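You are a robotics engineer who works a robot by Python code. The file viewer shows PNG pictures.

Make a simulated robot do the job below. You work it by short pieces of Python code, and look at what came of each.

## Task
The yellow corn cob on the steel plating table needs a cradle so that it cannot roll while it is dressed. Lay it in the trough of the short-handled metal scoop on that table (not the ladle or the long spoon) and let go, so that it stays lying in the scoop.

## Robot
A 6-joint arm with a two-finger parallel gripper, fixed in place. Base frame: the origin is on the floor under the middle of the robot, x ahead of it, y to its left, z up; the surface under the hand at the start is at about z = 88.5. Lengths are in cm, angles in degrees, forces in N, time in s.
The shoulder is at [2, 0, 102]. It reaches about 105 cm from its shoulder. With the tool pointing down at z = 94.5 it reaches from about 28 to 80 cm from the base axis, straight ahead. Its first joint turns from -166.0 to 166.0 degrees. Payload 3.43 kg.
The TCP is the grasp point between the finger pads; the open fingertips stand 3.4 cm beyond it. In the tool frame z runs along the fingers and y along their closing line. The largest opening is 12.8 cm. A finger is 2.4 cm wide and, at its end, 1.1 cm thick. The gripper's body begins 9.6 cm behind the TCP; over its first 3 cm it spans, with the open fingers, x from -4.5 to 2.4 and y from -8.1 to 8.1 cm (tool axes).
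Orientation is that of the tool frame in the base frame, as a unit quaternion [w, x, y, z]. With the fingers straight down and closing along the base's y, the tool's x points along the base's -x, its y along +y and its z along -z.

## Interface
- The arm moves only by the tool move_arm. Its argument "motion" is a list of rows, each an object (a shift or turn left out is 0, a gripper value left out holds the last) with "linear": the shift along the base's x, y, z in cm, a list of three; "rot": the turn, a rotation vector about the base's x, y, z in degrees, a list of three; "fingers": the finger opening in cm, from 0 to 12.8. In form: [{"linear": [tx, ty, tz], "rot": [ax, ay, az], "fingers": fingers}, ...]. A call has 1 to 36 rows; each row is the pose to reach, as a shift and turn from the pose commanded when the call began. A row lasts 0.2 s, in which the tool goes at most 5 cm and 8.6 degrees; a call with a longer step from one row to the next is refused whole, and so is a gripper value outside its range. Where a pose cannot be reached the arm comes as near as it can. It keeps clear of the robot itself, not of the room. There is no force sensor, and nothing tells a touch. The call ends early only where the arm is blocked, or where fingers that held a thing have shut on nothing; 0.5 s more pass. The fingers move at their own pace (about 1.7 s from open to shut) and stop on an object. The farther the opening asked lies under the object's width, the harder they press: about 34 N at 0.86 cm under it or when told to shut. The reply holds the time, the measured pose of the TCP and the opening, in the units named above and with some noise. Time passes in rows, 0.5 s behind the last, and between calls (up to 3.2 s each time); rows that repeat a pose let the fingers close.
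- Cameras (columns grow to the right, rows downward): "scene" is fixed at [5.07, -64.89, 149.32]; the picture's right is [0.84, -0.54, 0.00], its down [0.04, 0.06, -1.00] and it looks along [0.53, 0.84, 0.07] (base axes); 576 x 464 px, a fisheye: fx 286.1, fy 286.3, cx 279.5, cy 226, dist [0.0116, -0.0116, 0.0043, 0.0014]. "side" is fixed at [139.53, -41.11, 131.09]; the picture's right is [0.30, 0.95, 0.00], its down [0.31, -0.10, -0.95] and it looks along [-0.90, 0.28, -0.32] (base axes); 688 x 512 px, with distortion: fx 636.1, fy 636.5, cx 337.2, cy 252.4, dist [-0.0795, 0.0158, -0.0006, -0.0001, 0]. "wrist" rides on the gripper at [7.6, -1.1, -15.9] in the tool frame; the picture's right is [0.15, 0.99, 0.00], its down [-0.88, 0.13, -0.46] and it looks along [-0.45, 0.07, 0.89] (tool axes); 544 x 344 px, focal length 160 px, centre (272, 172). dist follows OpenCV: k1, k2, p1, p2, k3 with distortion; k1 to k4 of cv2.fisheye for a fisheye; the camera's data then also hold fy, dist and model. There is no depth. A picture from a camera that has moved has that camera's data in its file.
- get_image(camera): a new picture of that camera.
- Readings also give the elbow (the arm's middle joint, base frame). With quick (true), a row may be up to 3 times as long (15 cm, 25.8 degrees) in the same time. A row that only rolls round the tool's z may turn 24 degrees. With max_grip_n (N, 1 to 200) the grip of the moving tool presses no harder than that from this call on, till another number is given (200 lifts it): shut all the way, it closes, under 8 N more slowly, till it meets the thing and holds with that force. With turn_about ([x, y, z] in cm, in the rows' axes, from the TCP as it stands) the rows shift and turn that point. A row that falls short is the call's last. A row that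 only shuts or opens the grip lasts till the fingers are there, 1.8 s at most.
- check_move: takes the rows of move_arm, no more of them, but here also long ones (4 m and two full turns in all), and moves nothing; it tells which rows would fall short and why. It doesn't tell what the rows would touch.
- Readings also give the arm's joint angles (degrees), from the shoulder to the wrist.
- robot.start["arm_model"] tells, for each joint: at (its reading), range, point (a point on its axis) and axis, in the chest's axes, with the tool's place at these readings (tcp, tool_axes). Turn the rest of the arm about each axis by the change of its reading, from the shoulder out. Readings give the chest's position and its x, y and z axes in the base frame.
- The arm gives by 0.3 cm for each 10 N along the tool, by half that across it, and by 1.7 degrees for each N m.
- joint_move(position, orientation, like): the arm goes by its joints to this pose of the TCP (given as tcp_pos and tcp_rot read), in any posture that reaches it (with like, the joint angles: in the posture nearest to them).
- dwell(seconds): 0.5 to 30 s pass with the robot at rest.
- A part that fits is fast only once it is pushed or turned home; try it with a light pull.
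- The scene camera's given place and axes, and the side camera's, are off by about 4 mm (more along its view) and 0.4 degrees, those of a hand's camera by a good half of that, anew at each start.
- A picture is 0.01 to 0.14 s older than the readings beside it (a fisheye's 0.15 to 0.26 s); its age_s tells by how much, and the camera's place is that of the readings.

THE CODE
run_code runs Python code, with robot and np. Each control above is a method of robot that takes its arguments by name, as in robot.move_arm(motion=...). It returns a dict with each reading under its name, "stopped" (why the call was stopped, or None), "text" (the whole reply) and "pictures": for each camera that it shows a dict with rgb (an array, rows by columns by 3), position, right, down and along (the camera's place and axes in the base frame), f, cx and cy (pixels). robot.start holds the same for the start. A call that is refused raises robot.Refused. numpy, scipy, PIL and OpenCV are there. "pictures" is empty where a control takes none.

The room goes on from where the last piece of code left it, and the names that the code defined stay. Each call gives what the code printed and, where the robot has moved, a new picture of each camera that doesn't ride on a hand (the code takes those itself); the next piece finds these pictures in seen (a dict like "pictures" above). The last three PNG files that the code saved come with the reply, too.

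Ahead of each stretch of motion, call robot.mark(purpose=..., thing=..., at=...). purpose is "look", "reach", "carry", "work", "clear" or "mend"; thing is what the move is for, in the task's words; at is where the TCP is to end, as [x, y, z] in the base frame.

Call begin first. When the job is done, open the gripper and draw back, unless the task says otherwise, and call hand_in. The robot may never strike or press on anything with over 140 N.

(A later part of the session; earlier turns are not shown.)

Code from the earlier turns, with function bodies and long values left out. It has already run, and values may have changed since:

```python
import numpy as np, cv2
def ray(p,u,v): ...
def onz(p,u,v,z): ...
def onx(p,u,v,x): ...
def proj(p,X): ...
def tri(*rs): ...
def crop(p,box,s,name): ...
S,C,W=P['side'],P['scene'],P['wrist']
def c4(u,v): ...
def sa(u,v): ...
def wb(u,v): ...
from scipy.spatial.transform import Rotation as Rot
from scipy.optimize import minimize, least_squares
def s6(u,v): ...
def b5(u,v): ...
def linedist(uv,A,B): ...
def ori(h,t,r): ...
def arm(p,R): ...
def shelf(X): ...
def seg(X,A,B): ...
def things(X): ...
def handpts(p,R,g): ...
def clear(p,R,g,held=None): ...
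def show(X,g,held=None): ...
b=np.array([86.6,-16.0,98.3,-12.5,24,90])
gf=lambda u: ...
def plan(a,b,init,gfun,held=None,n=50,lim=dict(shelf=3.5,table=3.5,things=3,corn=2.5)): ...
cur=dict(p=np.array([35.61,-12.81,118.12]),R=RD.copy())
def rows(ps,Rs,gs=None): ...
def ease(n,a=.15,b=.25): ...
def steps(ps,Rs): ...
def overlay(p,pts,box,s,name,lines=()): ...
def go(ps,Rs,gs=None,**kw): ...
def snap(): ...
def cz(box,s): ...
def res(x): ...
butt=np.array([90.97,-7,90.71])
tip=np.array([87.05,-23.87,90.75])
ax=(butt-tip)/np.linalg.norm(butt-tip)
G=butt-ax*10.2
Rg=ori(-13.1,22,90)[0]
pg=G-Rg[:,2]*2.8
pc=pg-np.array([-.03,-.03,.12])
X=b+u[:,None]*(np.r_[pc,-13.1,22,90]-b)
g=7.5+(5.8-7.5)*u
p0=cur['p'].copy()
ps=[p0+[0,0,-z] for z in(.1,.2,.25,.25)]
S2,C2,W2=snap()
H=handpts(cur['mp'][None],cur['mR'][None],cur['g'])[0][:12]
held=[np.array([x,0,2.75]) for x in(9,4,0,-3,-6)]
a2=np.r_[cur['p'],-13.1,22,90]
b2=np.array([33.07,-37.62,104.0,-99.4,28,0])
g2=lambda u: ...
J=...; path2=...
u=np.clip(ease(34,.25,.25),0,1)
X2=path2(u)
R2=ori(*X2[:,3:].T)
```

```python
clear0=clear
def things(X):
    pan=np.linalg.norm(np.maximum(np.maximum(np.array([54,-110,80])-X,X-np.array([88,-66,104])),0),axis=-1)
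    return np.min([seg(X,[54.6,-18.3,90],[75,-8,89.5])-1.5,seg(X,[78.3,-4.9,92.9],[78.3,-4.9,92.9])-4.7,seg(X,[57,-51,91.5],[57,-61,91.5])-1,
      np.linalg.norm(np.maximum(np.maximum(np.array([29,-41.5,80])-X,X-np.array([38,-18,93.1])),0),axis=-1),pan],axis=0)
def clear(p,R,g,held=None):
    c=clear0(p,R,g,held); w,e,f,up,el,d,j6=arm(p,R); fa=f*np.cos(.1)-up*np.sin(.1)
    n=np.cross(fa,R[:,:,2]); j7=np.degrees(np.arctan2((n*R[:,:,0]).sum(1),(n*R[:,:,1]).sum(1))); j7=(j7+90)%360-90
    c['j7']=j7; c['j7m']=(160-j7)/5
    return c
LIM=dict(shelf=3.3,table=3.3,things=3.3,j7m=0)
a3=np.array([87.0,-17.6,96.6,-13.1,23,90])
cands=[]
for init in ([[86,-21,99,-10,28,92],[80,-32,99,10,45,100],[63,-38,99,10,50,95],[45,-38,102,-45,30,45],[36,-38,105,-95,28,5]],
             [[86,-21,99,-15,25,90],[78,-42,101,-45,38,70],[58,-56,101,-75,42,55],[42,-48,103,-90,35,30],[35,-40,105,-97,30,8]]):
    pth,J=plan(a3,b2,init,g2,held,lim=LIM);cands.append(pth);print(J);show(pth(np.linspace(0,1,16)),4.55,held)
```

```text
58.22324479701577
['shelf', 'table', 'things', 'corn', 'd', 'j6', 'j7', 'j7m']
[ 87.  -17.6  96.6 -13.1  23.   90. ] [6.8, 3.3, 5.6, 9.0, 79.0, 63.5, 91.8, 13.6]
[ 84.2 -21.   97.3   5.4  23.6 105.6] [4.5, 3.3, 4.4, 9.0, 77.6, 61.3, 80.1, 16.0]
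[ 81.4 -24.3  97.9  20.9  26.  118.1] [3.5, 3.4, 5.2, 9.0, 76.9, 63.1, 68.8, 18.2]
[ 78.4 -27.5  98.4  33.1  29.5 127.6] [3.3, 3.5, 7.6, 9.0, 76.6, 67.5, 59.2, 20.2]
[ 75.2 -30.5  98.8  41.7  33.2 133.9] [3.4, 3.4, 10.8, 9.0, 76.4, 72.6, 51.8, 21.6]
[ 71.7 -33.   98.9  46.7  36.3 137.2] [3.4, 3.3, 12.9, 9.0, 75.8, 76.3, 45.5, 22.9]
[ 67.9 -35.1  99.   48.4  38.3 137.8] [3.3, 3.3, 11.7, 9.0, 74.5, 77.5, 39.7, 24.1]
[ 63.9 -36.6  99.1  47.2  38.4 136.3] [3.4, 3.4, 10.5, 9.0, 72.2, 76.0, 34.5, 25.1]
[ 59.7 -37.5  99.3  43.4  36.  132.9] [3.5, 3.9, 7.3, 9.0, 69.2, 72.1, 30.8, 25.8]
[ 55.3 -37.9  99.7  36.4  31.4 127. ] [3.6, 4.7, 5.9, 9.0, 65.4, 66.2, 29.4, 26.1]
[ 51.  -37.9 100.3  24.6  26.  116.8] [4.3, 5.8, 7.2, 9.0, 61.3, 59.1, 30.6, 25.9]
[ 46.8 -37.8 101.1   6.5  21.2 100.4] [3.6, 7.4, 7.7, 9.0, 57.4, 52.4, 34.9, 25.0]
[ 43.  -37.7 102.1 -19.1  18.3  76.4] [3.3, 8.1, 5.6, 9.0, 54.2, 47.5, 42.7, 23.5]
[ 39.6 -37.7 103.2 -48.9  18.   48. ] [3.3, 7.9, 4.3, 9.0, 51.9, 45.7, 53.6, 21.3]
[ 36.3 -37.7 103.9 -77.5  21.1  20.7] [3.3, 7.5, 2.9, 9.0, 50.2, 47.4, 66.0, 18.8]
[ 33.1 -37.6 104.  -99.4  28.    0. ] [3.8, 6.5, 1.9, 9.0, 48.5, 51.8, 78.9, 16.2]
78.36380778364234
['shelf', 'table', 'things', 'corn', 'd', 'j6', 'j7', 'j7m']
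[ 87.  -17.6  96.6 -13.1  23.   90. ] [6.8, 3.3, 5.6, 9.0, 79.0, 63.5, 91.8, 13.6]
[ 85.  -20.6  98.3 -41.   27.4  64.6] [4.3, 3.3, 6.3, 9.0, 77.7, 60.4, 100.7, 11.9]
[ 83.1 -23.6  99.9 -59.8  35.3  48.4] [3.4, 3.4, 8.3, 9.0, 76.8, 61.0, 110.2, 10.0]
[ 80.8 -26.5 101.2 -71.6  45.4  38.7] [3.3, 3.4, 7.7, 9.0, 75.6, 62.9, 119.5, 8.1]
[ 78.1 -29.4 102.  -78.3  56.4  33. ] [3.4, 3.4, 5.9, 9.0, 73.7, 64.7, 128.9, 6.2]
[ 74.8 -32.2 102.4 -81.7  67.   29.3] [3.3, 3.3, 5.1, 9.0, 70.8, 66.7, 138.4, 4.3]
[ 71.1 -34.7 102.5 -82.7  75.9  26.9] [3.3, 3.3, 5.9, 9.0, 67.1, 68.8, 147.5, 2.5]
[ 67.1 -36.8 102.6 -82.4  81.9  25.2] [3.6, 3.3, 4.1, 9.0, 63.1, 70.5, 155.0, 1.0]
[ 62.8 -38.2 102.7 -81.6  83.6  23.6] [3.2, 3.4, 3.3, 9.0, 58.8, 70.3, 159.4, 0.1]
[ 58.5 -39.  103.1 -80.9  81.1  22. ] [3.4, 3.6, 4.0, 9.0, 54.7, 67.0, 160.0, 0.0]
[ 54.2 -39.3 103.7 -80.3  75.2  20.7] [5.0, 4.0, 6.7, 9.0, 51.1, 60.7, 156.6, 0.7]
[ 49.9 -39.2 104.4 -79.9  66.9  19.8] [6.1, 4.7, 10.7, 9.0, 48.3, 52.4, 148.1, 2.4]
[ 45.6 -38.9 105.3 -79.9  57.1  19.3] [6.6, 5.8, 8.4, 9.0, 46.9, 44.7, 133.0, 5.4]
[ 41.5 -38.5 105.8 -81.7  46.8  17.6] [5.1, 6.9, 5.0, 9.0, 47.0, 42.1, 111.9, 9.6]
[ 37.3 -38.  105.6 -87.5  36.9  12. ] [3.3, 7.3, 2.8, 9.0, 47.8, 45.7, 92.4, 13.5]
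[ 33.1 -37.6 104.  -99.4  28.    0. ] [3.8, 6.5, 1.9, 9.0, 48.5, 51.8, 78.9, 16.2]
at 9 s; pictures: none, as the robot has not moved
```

```python
from scipy.ndimage import gaussian_filter1d
WT=np.array([1,1,1.])
def resample(D,u):
    R=ori(*D[:,3:].T); ds=np.hypot(np.linalg.norm(np.diff(D[:,:3],axis=0),axis=1),.3*np.degrees(Rot.from_matrix(R[1:]@R[:-1].transpose(0,2,1)).magnitude()))
    s=np.r_[0,np.cumsum(ds)]; return np.stack([np.interp(u*s[-1],s,D[:,k]) for k in range(6)],1)
def smooth(D,sig):
    D=resample(D,np.linspace(0,1,300)); m=60
    E=np.vstack([2*D[0]-D[m:0:-1],D,2*D[-1]-D[-2:-m-2:-1]]); return gaussian_filter1d(E,sig,axis=0)[m:-m]
path2=cands[0]
D=smooth(np.vstack([np.linspace(a2,a3,10)[:-1],path2(np.linspace(0,.8,100))]),6)
X2=resample(D,ease(28,.3,.2));R2=ori(*X2[:,3:].T);show(X2[::2],4.55,held);print(steps(X2[:,:3],R2))
t=robot.check_move(motion=rows(X2[:,:3],R2))['text'];print(t)
c=clear(X2[:,:3],R2,4.55,held)
if 'every row is in reach' in t and c['shelf'].min()>3 and c['things'].min()>3:
    robot.mark(purpose='carry',thing='yellow corn cob',at=[33.1,-37.6,97.1])
    r=go(X2[:,:3],R2)
    S3,C3,W3=snap()
    cl=[[cur['mp']+cur['mR']@np.array([x,0,2.75]) for x in(10.15,-7.2)]]
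    overlay(S3,[],(110,190,310,320),6,'a.png',cl);overlay(W3,[],(140,40,340,240),6,'b.png',cl)
```

```text
['shelf', 'table', 'things', 'corn', 'd', 'j6', 'j7', 'j7m']
[ 87.6 -16.7  93.1 -13.1  22.   90. ] [9.2, -0.2, 4.4, 9.0, 79.1, 62.6, 92.6, 13.5]
[ 87.4 -17.   94.4 -13.   22.4  90. ] [8.2, 1.1, 5.5, 9.0, 79.0, 62.8, 92.3, 13.5]
[ 86.5 -18.2  96.5  -9.4  22.9  93.1] [6.3, 3.1, 5.2, 9.0, 78.6, 62.5, 89.7, 14.1]
[ 84.3 -21.   97.3   5.2  23.7 105.4] [4.4, 3.3, 4.4, 9.0, 77.6, 61.1, 80.2, 16.0]
[ 81.1 -24.6  98.   22.   26.3 119. ] [3.4, 3.4, 5.3, 9.0, 76.8, 63.3, 67.8, 18.4]
[ 77.5 -28.3  98.5  35.6  30.5 129.5] [3.3, 3.4, 8.4, 9.0, 76.5, 68.8, 57.0, 20.6]
[ 73.4 -31.7  98.9  44.5  34.8 135.8] [3.4, 3.4, 12.5, 9.0, 76.1, 74.6, 48.6, 22.3]
[ 68.7 -34.6  99.   48.2  37.9 137.8] [3.3, 3.3, 12.0, 9.0, 74.8, 77.3, 40.9, 23.8]
[ 63.4 -36.7  99.1  46.8  38.1 135.9] [3.3, 3.5, 10.2, 9.0, 71.9, 75.6, 34.0, 25.2]
[ 58.1 -37.7  99.4  41.1  34.4 131. ] [3.3, 4.1, 6.5, 9.0, 67.8, 70.0, 30.0, 26.0]
[ 52.9 -37.9 100.   30.5  28.5 122. ] [4.1, 5.3, 6.3, 9.0, 63.2, 62.3, 29.7, 26.1]
[ 48.2 -37.8 100.8  12.8  22.7 106.2] [4.0, 6.8, 8.9, 9.0, 58.6, 54.3, 33.1, 25.4]
[ 44.9 -37.7 101.6  -6.1  19.5  88.7] [3.4, 8.2, 6.3, 9.0, 55.6, 49.4, 38.4, 24.3]
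[ 43.2 -37.7 102.1 -17.6  18.4  77.8] [3.3, 8.1, 5.6, 9.0, 54.3, 47.6, 42.2, 23.6]
(np.float64(2.837785872956358), np.float64(4.859740646212922))
every row is in reach
time_s: 15.0
tcp_pos: [46.7, -37.63, 101.4]
tcp_rot: [0.115, 0.72, 0.67, 0.142]
finger_gap: 0.01
joint angles: [47.1, 15.6, 0.0, 100.9, 20.8, 51.8, 35.9]
elbow: [11.94, -10.79, 139.31]
joints allow a turn about the tool's z of: [130.0, -200.0]
chest position: [0.06, -0.0, 101.87]
chest axes: [[1.0, 0.0, -0.0003], [0.0, 1.0, 0.0], [0.0003, 0.0, 1.0]]
stopped in row 24: the held thing left the tool; the commanded pose is now the measured one | stopped: stopped in row 24: the held thing left the tool; the commanded pose is now the measured one
err [ 3.65  0.08 -0.74] [ 6.82 -3.67  2.6 ]
at 15 s; pictures: scene, side, a.png, b.png
```

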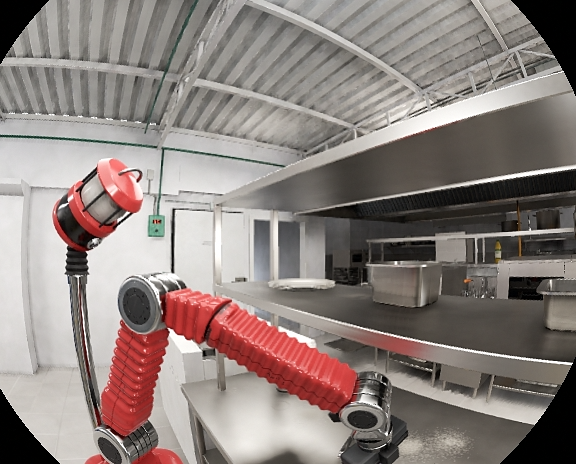

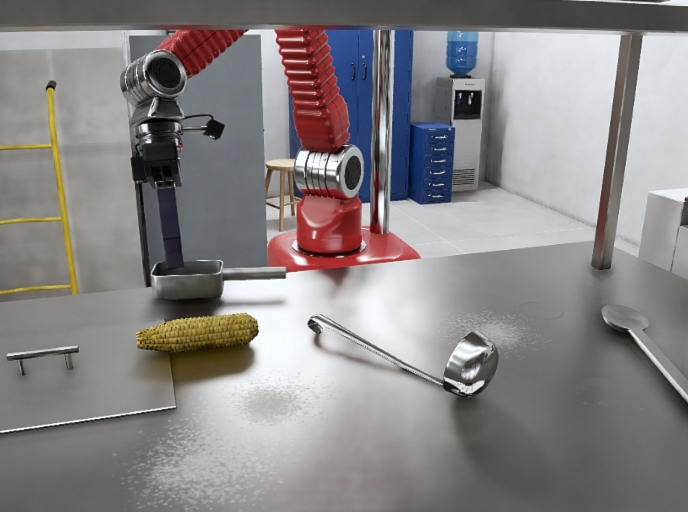

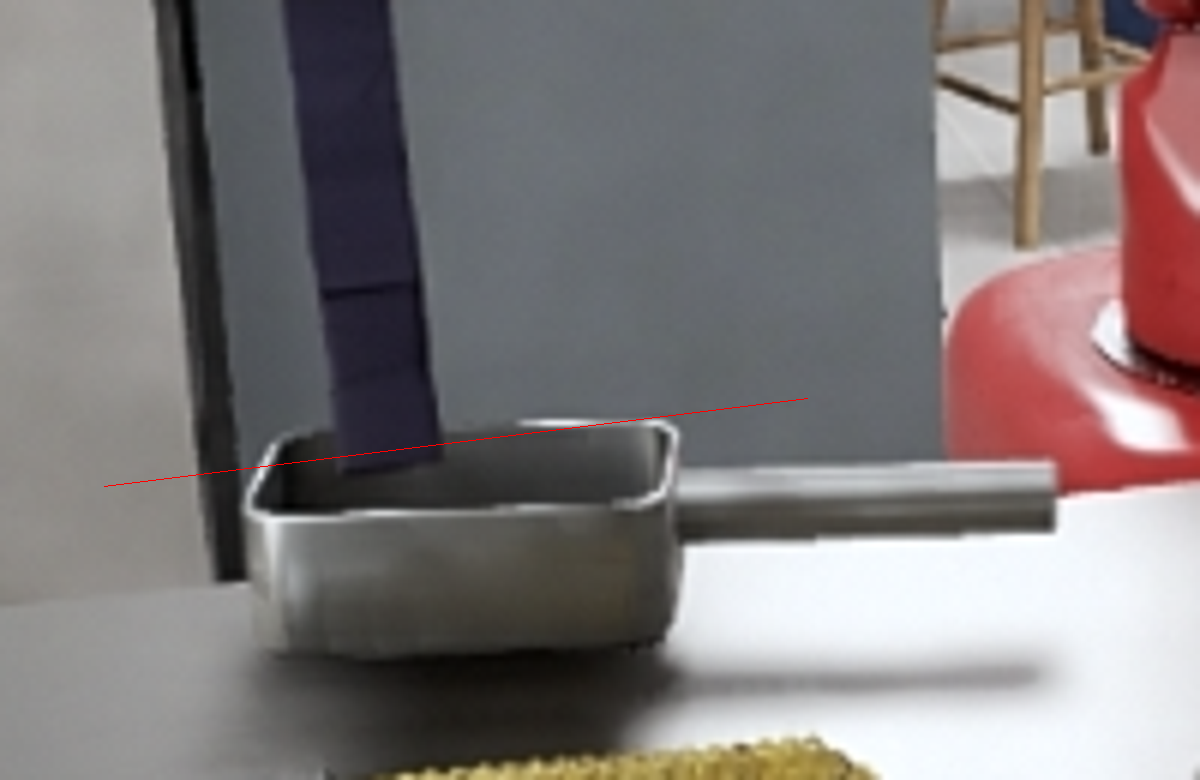

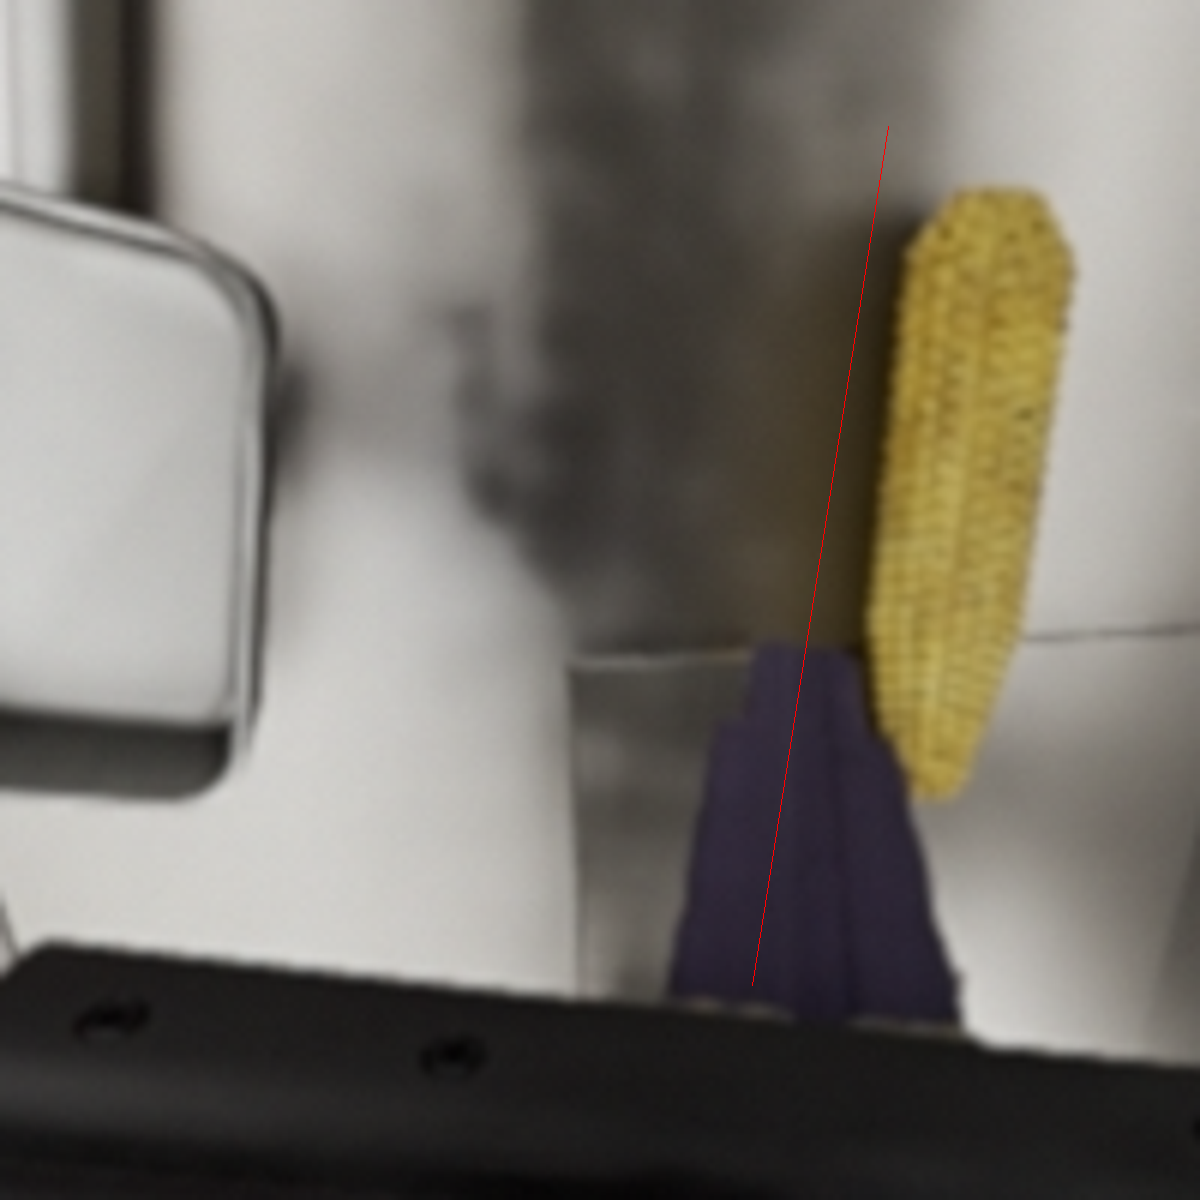

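```python
cur['p']=cur['mp'].copy();cur['R']=cur['mR'].copy()
S4,C4,W4=snap()
print(np.abs(S4['rgb'][305:360,130:265].astype(int)-S3['rgb'][305:360,130:265]).mean(),W4['position'],W3['position'])
crop(S4,(120,245,300,365),7,'a.png');crop(W4,(40,20,220,200),6,'b.png');crop(W4,(230,50,370,200),7,'c.png')
```

```text
0.7942985409652076 [ 40.49 -30.48 116.13] [ 40.49 -30.48 116.13]
at 15 s; pictures: a.png, b.png, c.png
```

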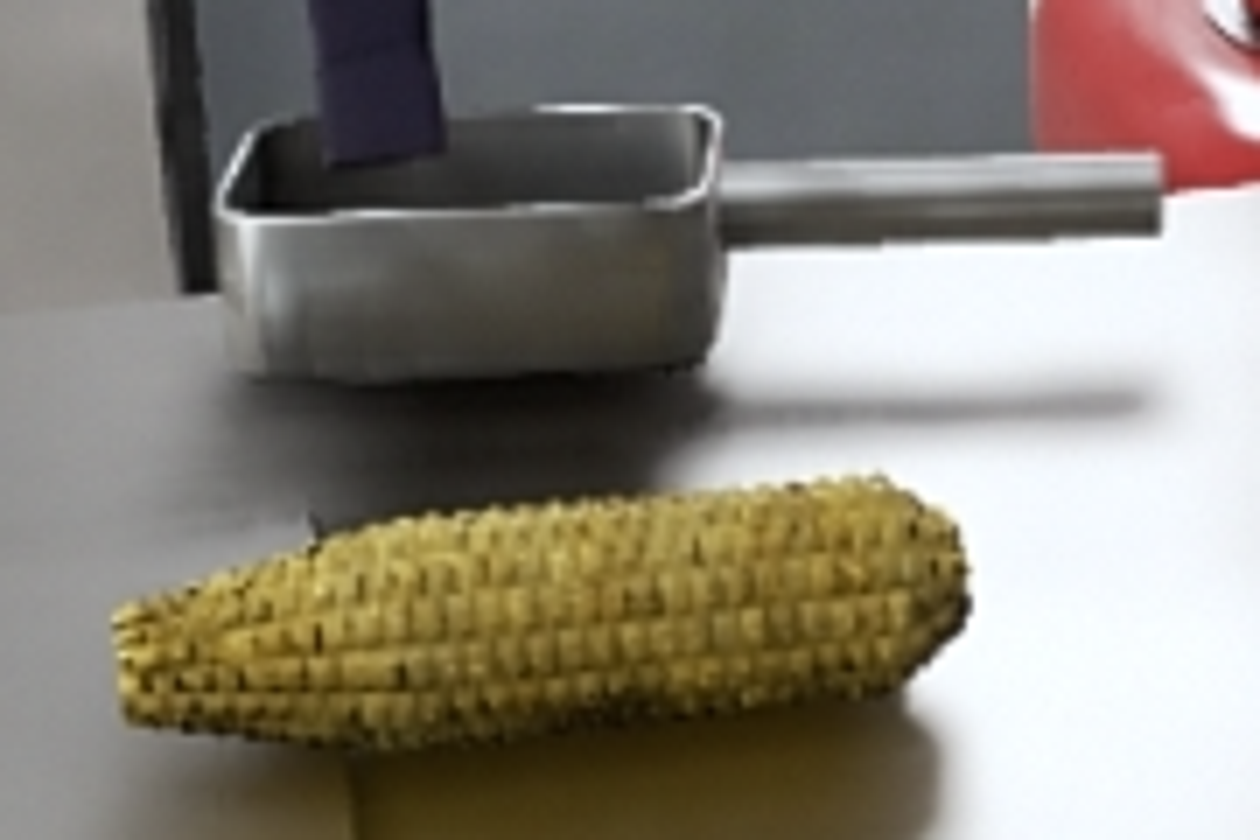

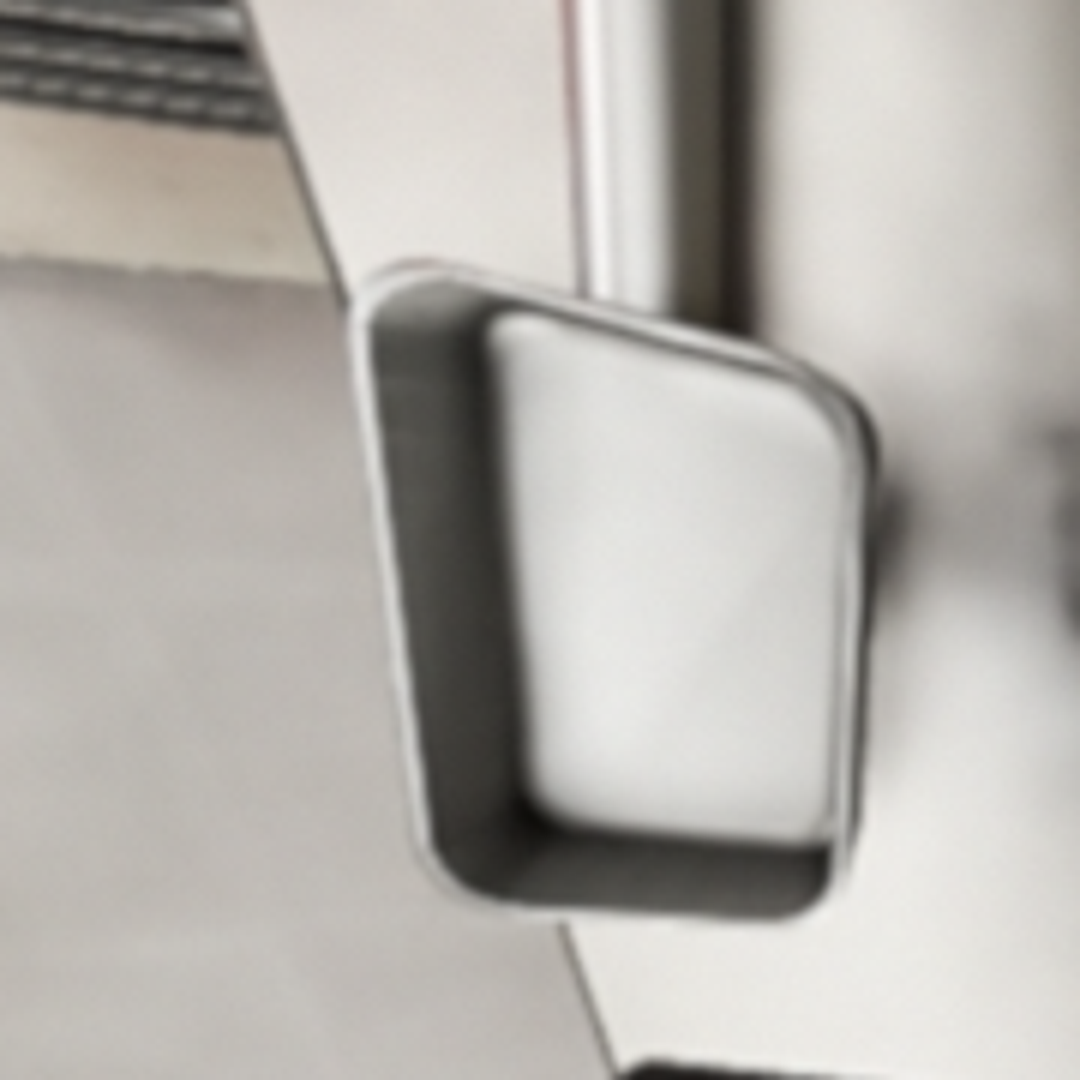

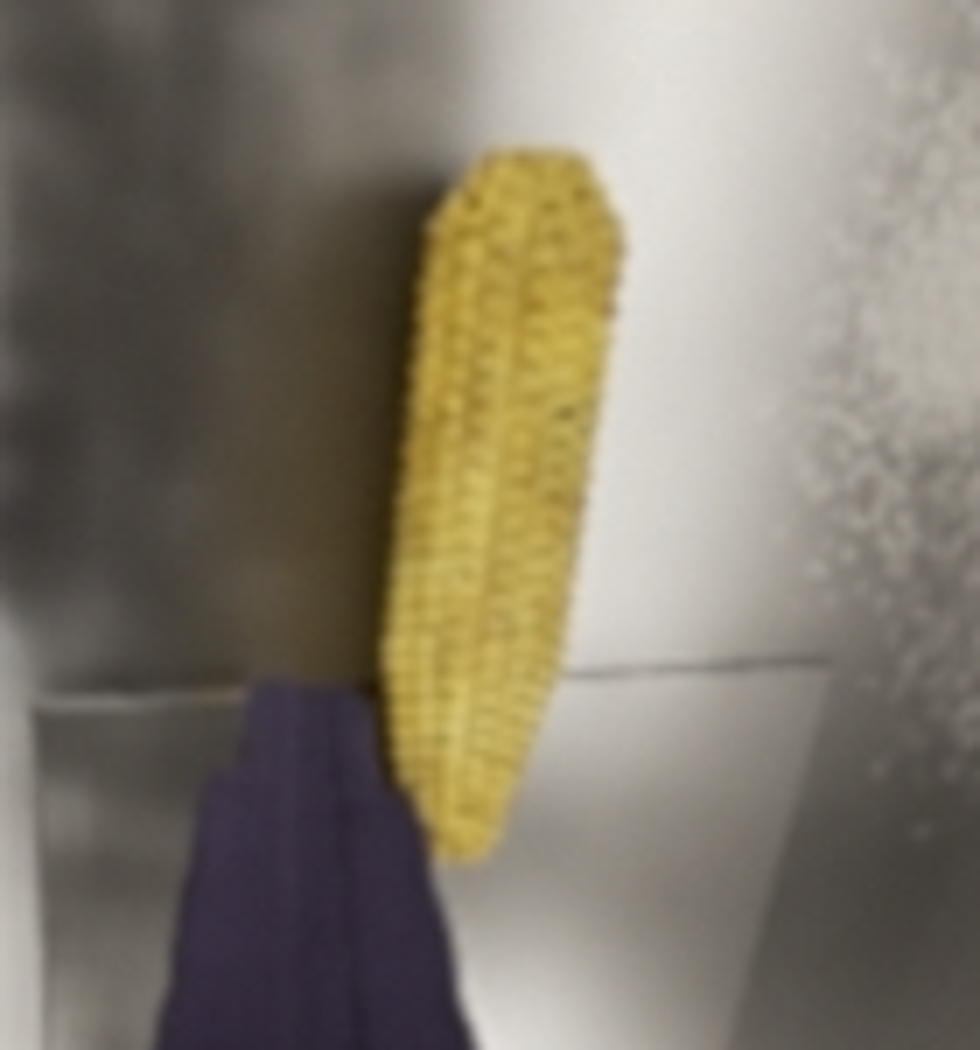

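```python
s7=cz((120,245),7);w6=cz((40,20),6);w7=cz((230,50),7)
rs=[ray(S4,*s7(*uv)) for uv in [(400,518),(640,497),(860,478),(410,748),(660,722),(890,697)]]
rs+=[ray(W4,*w7(*uv)) for uv in [(424,240),(402,440),(381,640),(627,255),(596,450),(567,640)]]
def res(x):
    A=np.array([x[0],-44,x[1]]);B=np.array([x[2],-27,x[3]]);a=(B-A)/np.linalg.norm(B-A)
    return [abs((o-A)@np.cross(a,d))/np.linalg.norm(np.cross(a,d))-x[4] for o,d in rs]
bt=tri(ray(S4,*s7(965,575)),ray(W4,*w7(535,150)));tp=tri(ray(S4,*s7(118,665)),ray(W4,*w7(458,850)));print(bt,tp)
f=least_squares(res,[tp[0][0],90.8,bt[0][0],90.8,2.3]);print(f.x.round(2),f.fun.round(2),np.degrees(np.arctan2(f.x[2]-f.x[0],17)));fc=f.x
# rim centre line
def rim(x,n=12,off=0):
    cx,cy,z,yaw,Lh,Wh,rr=x; out=[]
    for k,(sx,sy) in enumerate([(1,1),(-1,1),(-1,-1),(1,-1)]):
        for t in np.linspace(0,np.pi/2,n)+k*np.pi/2: out.append([sx*(Wh-rr)+(rr+off)*np.cos(t),sy*(Lh-rr)+(rr+off)*np.sin(t),0])
    out.append(out[0]); return Rot.from_euler('z',yaw,degrees=True).apply(out)+[cx,cy,z]
def sdf(x,X):
    cx,cy,z,yaw,Lh,Wh,rr=x; q=np.abs(Rot.from_euler('z',-yaw,degrees=True).apply(X-[cx,cy,z])[:2])-[Wh-rr,Lh-rr]
    return np.linalg.norm(np.maximum(q,0))+min(q.max(),0)-rr
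obs=[(W4,w6(*uv)) for uv in[(362,360),(385,560),(415,800),(445,880),(540,912),(740,925),(822,905),(843,820),(852,600),(857,480),(825,395),(720,345),(560,297),(450,272),(378,290)]]
obs+=[(S4,s7(*uv)) for uv in[(300,217),(480,212),(640,207),(715,150),(650,108),(545,109),(240,160)]]
obs+=[(W,wb(*uv)) for uv in[(112,260),(250,432),(400,488),(527,330),(515,440),(250,172)]]
f=least_squares(lambda x:[sdf(x,onz(p,*uv,x[2]))*(.5 if p is S4 else 1) for p,uv in obs],[33.5,-35,93,-9.4,6,3.7,1.2]);print(f.x.round(2),f.fun.round(2));SC=f.x
for z in(88.5,88.8,89.1): print(z,[round(sdf(SC,onz(W4,*w6(*uv),z)),2) for uv in[(495,400),(520,740),(600,830),(780,842)]])
overlay(W4,[],(40,20,220,200),5,'b.png',[rim(SC)]);overlay(S4,[],(120,245,300,365),6,'a.png',[rim(SC)])
print('lid',onz(S4,165,319,88.8),onz(W4,*w7(33,705),88.8),onz(W4,*w7(832,660),88.8))
```

```text
(array([ 55.59, -26.98,  90.78]), [0.14, 0.14]) (array([ 55.98, -44.03,  91.23]), [0.2, 0.2])
[55.54 91.22 55.7  90.72  2.32] [-0.01 -0.02 -0.03  0.   -0.01 -0.04 -0.03  0.02  0.05 -0.02  0.01  0.07] 0.5460248097409978
[ 33.76 -35.05  93.13 -11.77   5.79   3.55   1.59] [-0.05 -0.07 -0.12 -0.08 -0.05 -0.07  0.09  0.16  0.09  0.06  0.08  0.04  0.07  0.01  0.02 -0.03 -0.    0.01 -0.03  0.03  0.12  0.11  0.08 -0.26 -0.17 -0.14
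 -0.05  0.27]
88.5 [np.float64(-0.21), np.float64(-0.25), np.float64(-0.09), np.float64(-0.26)]
88.8 [np.float64(-0.31), np.float64(-0.35), np.float64(-0.22), np.float64(-0.38)]
89.1 [np.float64(-0.41), np.float64(-0.45), np.float64(-0.34), np.float64(-0.51)]
lid [ 44.51979833 -39.92426853  88.8       ] [ 44.58031754 -39.70551165  88.8       ] [ 70.73334799 -39.52737208  88.8       ]
at 15 s; pictures: b.png, a.png
```

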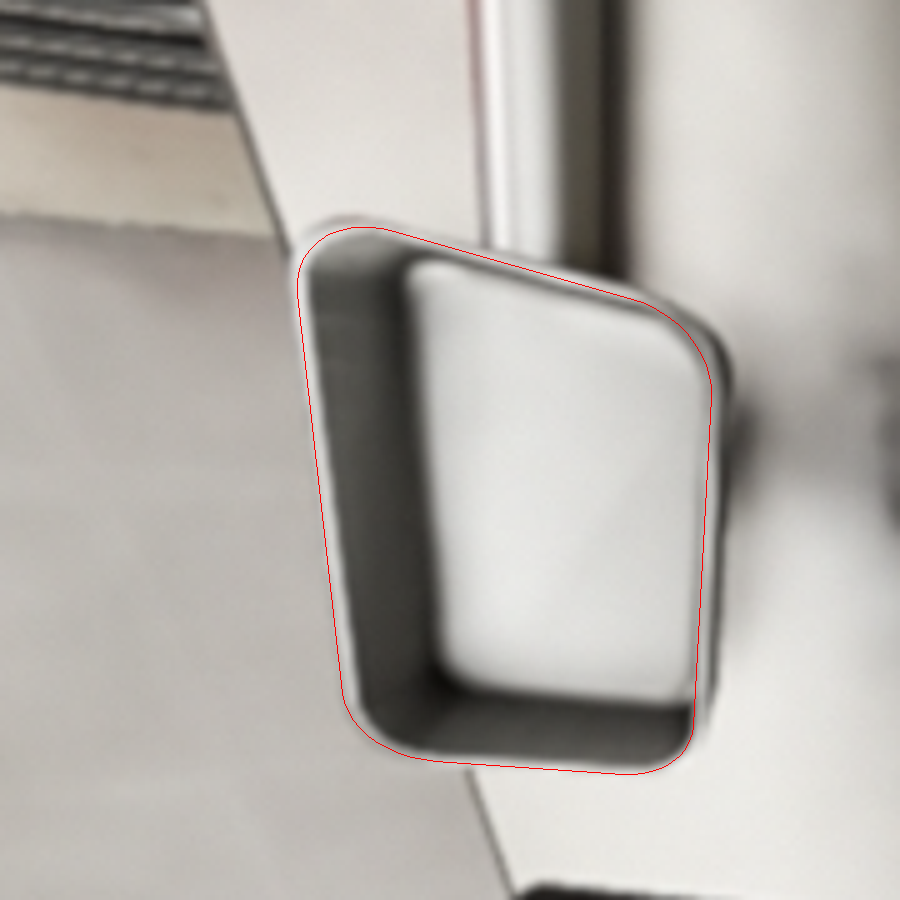

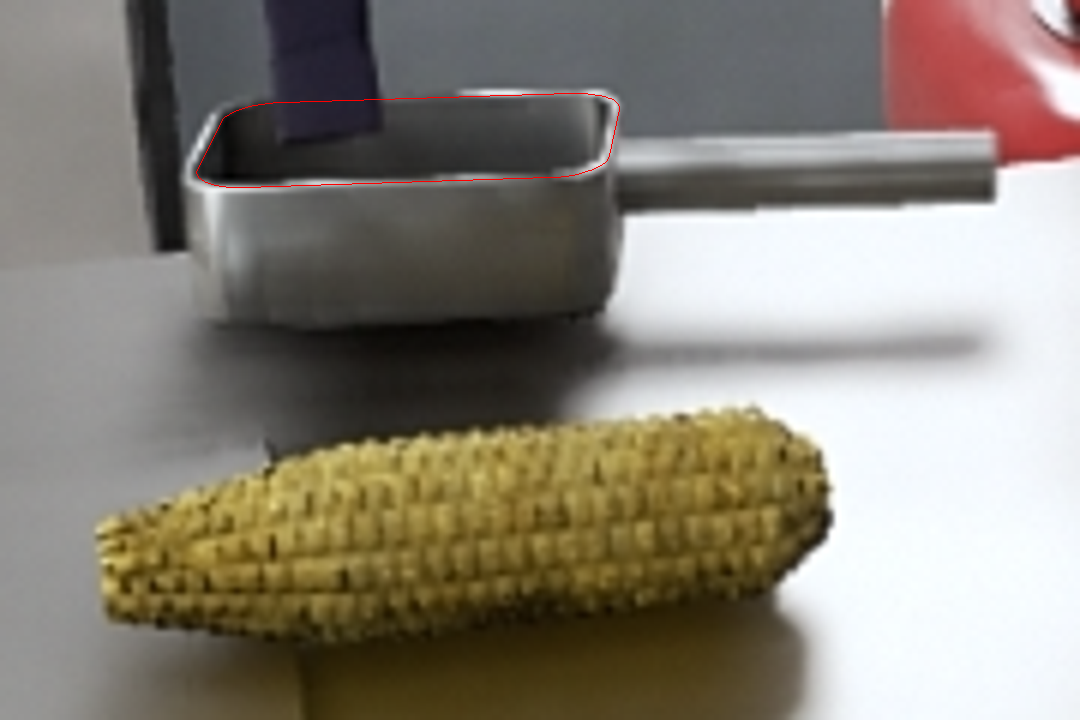

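```python
from scipy.spatial.transform import Slerp
butt=np.array([55.70,-26.9,90.72]);tip=np.array([55.56,-44.2,91.2]);ax=(butt-tip)/np.linalg.norm(butt-tip)
G=butt-ax*8.85; Rg=ori(89.6,28,180)[0]; pg=G-Rg[:,2]*1.95; pc=pg-[0,0,.2]
def bez(P,u):
    from math import comb
    P=np.array(P,float);n=len(P)-1
    return sum(comb(n,i)*(u**i*(1-u)**(n-i))[:,None]*P[i] for i in range(n+1))
def sl(Ra,Rb,u): return Slerp([0,1],Rot.from_matrix([Ra,Rb]))(np.clip(u,0,1)).as_matrix()
n=13;u=ease(n,.25,.35)
ps=bez([cur['p'],[53,-37.6,101.3],[55.8,-37.6,100],pc],u);Rs=sl(cur['R'],Rg,1-(1-np.clip(u/.85,0,1))**1.5)
g=np.minimum(7.5,np.arange(n)*1.5);c=clear(ps,Rs,g)
print(pg);print(list(c));print(np.c_[ps,np.array(list(c.values())).T].round(1));print(steps(ps,Rs))
t=robot.check_move(motion=rows(ps,Rs))['text'];print(t)
if 'every row is in reach' in t and c['shelf'].min()>2.8 and c['corn'].min()>1:
    robot.mark(purpose='mend',thing='yellow corn cob',at=pg.round(1).tolist())
    r=go(ps,Rs,[7.5]*n,max_grip_n=200)
    S5,C5,W5=snap()
    H=handpts(cur['mp'][None],cur['mR'][None],cur['g'])[0][:12]
    print(H[:,2].min(),'corn in tool',(G-cur['mp'])@cur['mR'])
    overlay(S5,H,(110,260,290,380),7,'a.png',[[tip,butt]]);overlay(W5,H,(160,40,400,260),4,'b.png',[[tip,butt]])
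```

```text
[ 55.62202026 -36.6617533   92.68719445]
['shelf', 'table', 'things', 'corn', 'd', 'j6', 'j7', 'j7m']
[[ 47.  -37.6 101.4   3.2   9.3  10.2   7.6  57.7  53.   36.2  24.8]
 [ 47.9 -37.6 101.4   2.8   9.   10.2   6.7  59.5  56.9  37.5  24.5]
 [ 49.3 -37.6 101.3   2.2   8.6  10.5   5.7  62.2  63.1  39.3  24.1]
 [ 50.9 -37.6 101.    1.    8.3  11.    4.8  65.4  70.7  41.2  23.8]
 [ 52.3 -37.6 100.5   0.6   7.9  11.3   4.1  68.2  77.6  42.7  23.5]
 [ 53.4 -37.5  99.9   0.9   7.3  11.3   3.7  70.5  83.5  43.9  23.2]
 [ 54.3 -37.4  98.9   1.7   6.6  11.8   3.   72.2  88.4  44.8  23. ]
 [ 55.  -37.3  97.7   2.8   5.5  12.2   2.2  73.4  91.8  45.5  22.9]
 [ 55.4 -37.1  96.2   3.7   4.1  11.5   1.6  74.   93.3  45.6  22.9]
 [ 55.6 -36.9  94.7   4.4   2.7  10.2   1.4  73.9  92.3  45.3  22.9]
 [ 55.6 -36.8  93.5   4.9   1.5   9.3   1.4  73.6  90.9  44.9  23. ]
 [ 55.6 -36.7  92.8   5.2   0.7   8.7   1.5  73.4  90.   44.6  23.1]
 [ 55.6 -36.7  92.5   5.3   0.4   8.5   1.5  73.3  89.7  44.5  23.1]]
(np.float64(1.6248236242452831), np.float64(5.586821607399824))
every row is in reach
at 15 s; pictures: scene, side
```

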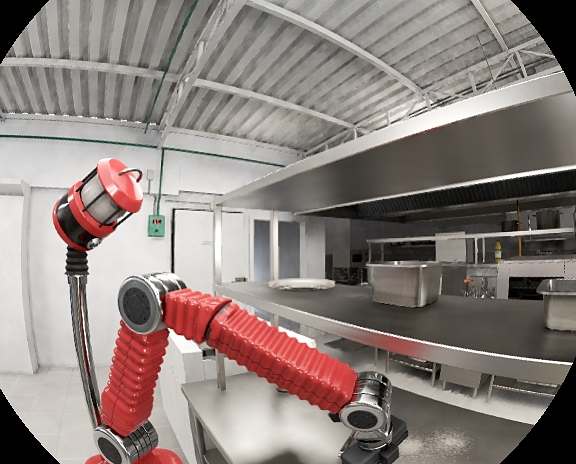

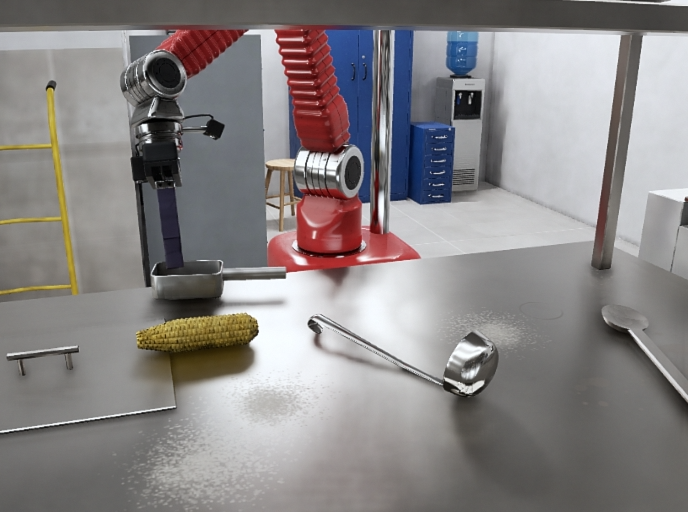

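```python
def swing(tx,ty,yaw):
    return Rot.from_rotvec(np.c_[ty,-np.asarray(tx),0*np.asarray(tx)],degrees=True).as_matrix()@ori(yaw,0*np.asarray(yaw),0*np.asarray(yaw)+90)
def rbez(Rl,u):
    V=[Rot.from_matrix(R@Rl[0].T).as_rotvec() for R in Rl]; return Rot.from_rotvec(bez(V,u)).as_matrix()@Rl[0]
n=14;u=ease(n,.25,.35)
ps=bez([cur['p'],[51.5,-37.6,99.5],[55.3,-37.6,98.5],pc],u);Rs=rbez([cur['R'],swing(23,17,-2)[0],swing(13,28,-.5)[0],Rg],u)
g=np.clip((np.arange(n)-1)*1.5,0,7.5);c=clear(ps,Rs,g)
print(list(c));print(np.c_[ps,np.array(list(c.values())).T].round(1));print(steps(ps,Rs))
t=robot.check_move(motion=rows(ps,Rs))['text'];print(t)
if 'every row is in reach' in t and c['shelf'].min()>2.8 and c['corn'].min()>.9:
    robot.mark(purpose='mend',thing='yellow corn cob',at=pg.round(1).tolist())
    r=go(ps,Rs,[7.5]*n,max_grip_n=200)
    S5,C5,W5=snap()
    H=handpts(cur['mp'][None],cur['mR'][None],cur['g'])[0][:12]
    print(H[:,2].min(),'corn in tool',(G-cur['mp'])@cur['mR'])
    overlay(S5,H,(110,260,290,380),7,'a.png',[[tip,butt]]);overlay(W5,H,(160,40,400,260),4,'b.png',[[tip,butt]])
```

```text
['shelf', 'table', 'things', 'corn', 'd', 'j6', 'j7', 'j7m']
[[ 46.9 -37.6 101.3   3.4   9.2  10.1   7.6  57.3  52.2  35.4  24.9]
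 [ 47.5 -37.6 101.1   3.6   8.9  10.6   7.   58.1  54.   34.5  25.1]
 [ 48.5 -37.6 100.7   4.    8.2  10.6   5.8  59.5  57.   33.5  25.3]
 [ 49.9 -37.6 100.1   4.1   7.4  11.    4.7  61.4  61.4  33.1  25.4]
 [ 51.1 -37.6  99.6   3.8   6.6  10.9   3.7  63.4  65.8  33.5  25.3]
 [ 52.2 -37.5  98.9   3.5   5.8  10.8   3.1  65.4  70.2  34.6  25.1]
 [ 53.2 -37.5  98.2   3.1   5.   10.6   2.8  67.2  74.5  36.1  24.8]
 [ 54.  -37.4  97.3   3.5   4.3  11.1   2.3  68.9  78.6  37.8  24.4]
 [ 54.7 -37.2  96.3   3.6   3.5  11.5   1.8  70.5  82.3  39.7  24.1]
 [ 55.2 -37.1  95.1   4.1   2.5  10.8   1.5  71.7  85.4  41.5  23.7]
 [ 55.4 -36.9  94.    4.5   1.7   9.8   1.5  72.5  87.5  42.8  23.4]
 [ 55.6 -36.8  93.2   4.9   1.    9.1   1.4  73.   88.8  43.8  23.2]
 [ 55.6 -36.7  92.7   5.2   0.6   8.6   1.5  73.2  89.5  44.4  23.1]
 [ 55.6 -36.7  92.5   5.3   0.4   8.5   1.5  73.3  89.7  44.5  23.1]]
(np.float64(1.4336181027385142), np.float64(4.139085710156382))
every row is in reach
time_s: 18.3
tcp_pos: [55.53, -36.71, 92.44]
tcp_rot: [-0.172, 0.69, 0.682, 0.172]
finger_gap: 7.46
joint angles: [42.3, 49.8, 0.0, 60.2, 20.7, 89.6, 44.6]
elbow: [26.58, -22.16, 124.65]
joints allow a turn about the tool's z of: [120.0, -210.0]
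chest position: [0.08, -0.0, 101.87]
chest axes: [[1.0, 0.0, -0.0004], [0.0, 1.0, 0.0], [0.0004, 0.0, 1.0]] | stopped: None
err [-0.09 -0.05 -0.05] [ 0.15  0.16 -0.23]
88.86275811881742 corn in tool [0.15504773 0.09188812 1.75505418]
at 18 s; pictures: scene, side, a.png, b.png
```

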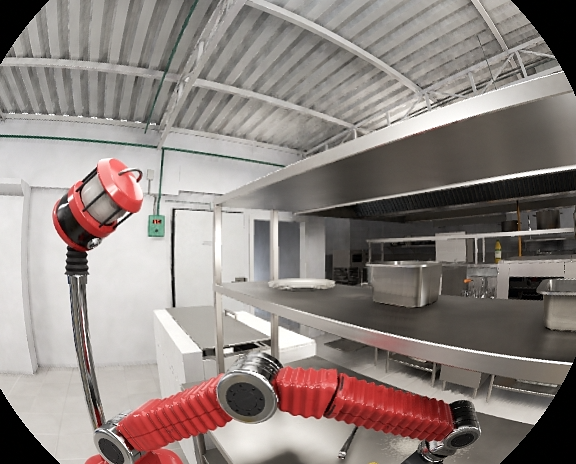

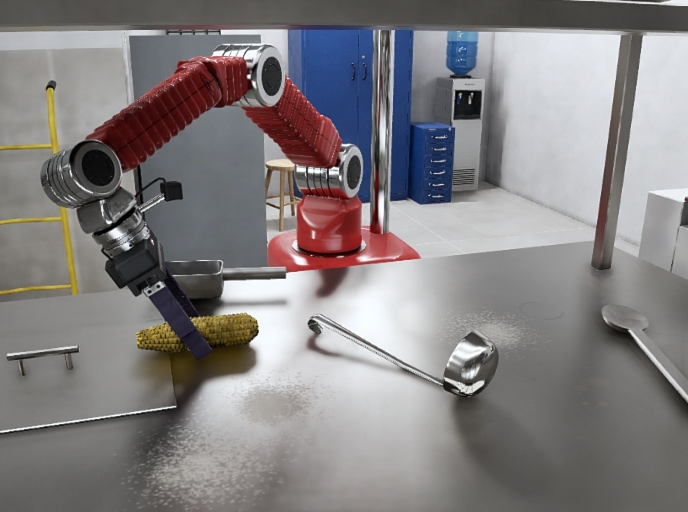

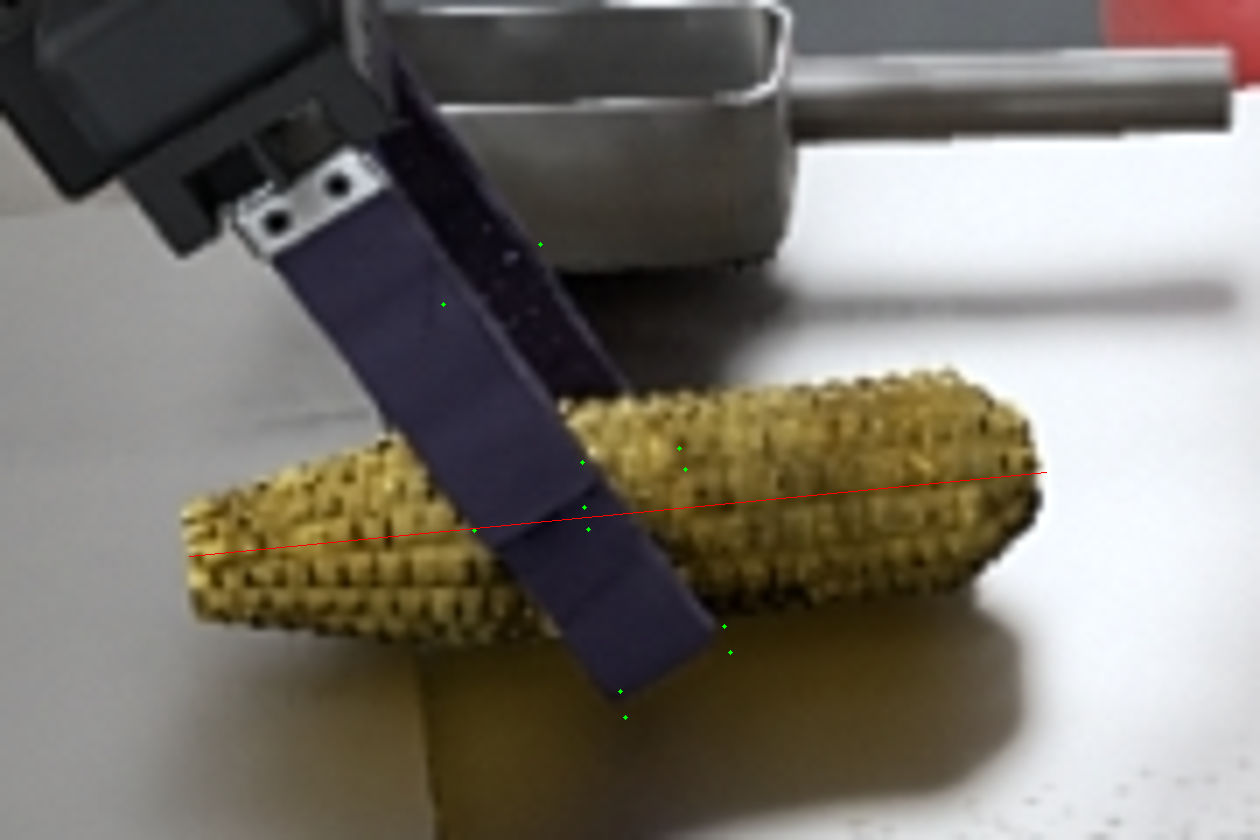

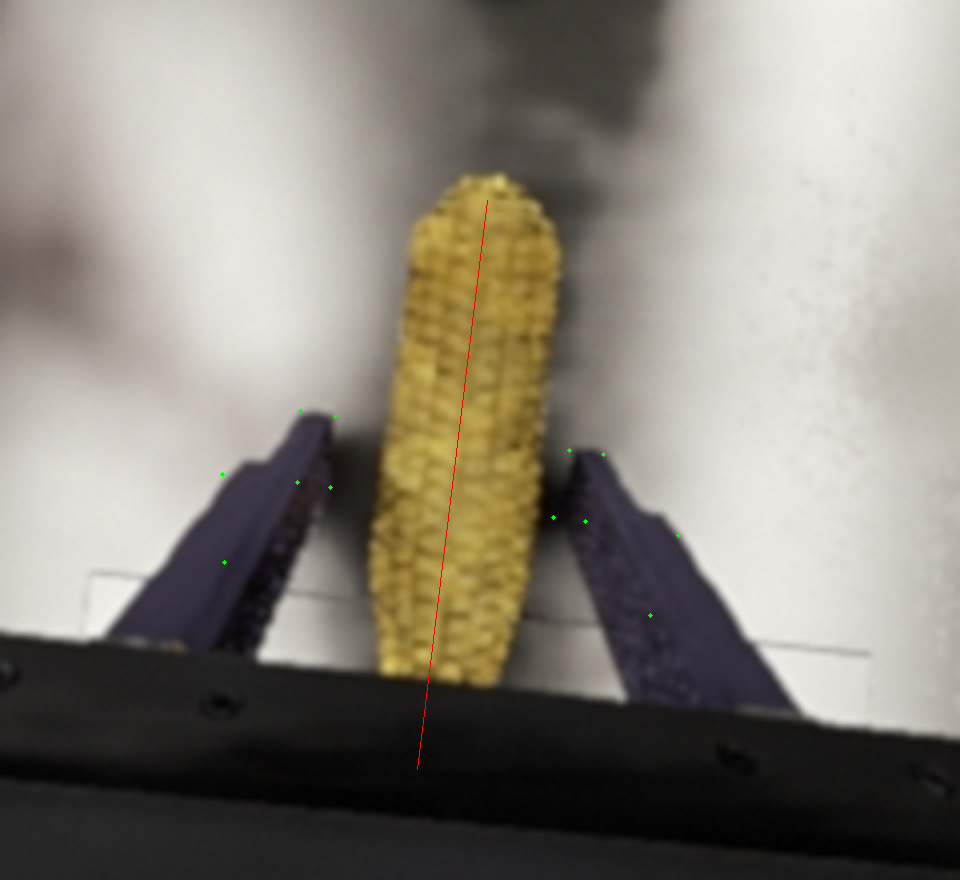

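```python
p0=cur['p'].copy()
ps=[p0+np.array([.25,0,.1])*k for k in(.4,.8,1,1,1)]
r=go(ps,[Rg]*5,[0]*5)
S5,C5,W5=snap()
H=handpts(cur['mp'][None],cur['mR'][None],cur['g'])[0][:12]
bT=(butt-cur['mp'])@cur['mR'];tT=(tip-cur['mp'])@cur['mR'];print(bT,tT);bT[1]=0;tT[1]=0
def cornrings(p,R,bT,tT):
    a=(tT-bT)/np.linalg.norm(tT-bT);e1=np.array([0,1.,0]);e2=np.cross(a,e1);t=np.linspace(0,2*np.pi,25)[:,None]
    return [p+(bT+a*s+r*(np.cos(t)*e1+np.sin(t)*e2))@R.T for s,r in[(0.1,1.15),(1.8,2.3),(12,2.33),(17.4,1.17)]]
L=cornrings(cur['mp'],cur['mR'],bT,tT)
overlay(S5,H,(110,260,290,380),7,'a.png',L);overlay(W5,H,(160,40,400,260),4,'b.png',L)
```

```text
time_s: 19.7
tcp_pos: [55.71, -36.73, 92.41]
tcp_rot: [-0.172, 0.691, 0.681, 0.172]
finger_gap: 4.17
joint angles: [42.1, 50.3, 0.0, 59.2, 20.6, 90.1, 45.1]
elbow: [26.59, -22.09, 124.25]
joints allow a turn about the tool's z of: [120.0, -210.0]
chest position: [0.08, -0.01, 101.87]
chest axes: [[1.0, 0.0, -0.0004], [0.0, 1.0, 0.0], [0.0004, 0.0, 1.0]] | stopped: None
err [-0.16 -0.07 -0.18] [ 0.15  0.2  -0.39]
[ 7.86881509 -0.13900011  6.12760378] [-7.15855005 -0.04337792 -2.45779972]
at 20 s; pictures: scene, side, a.png, b.png
```

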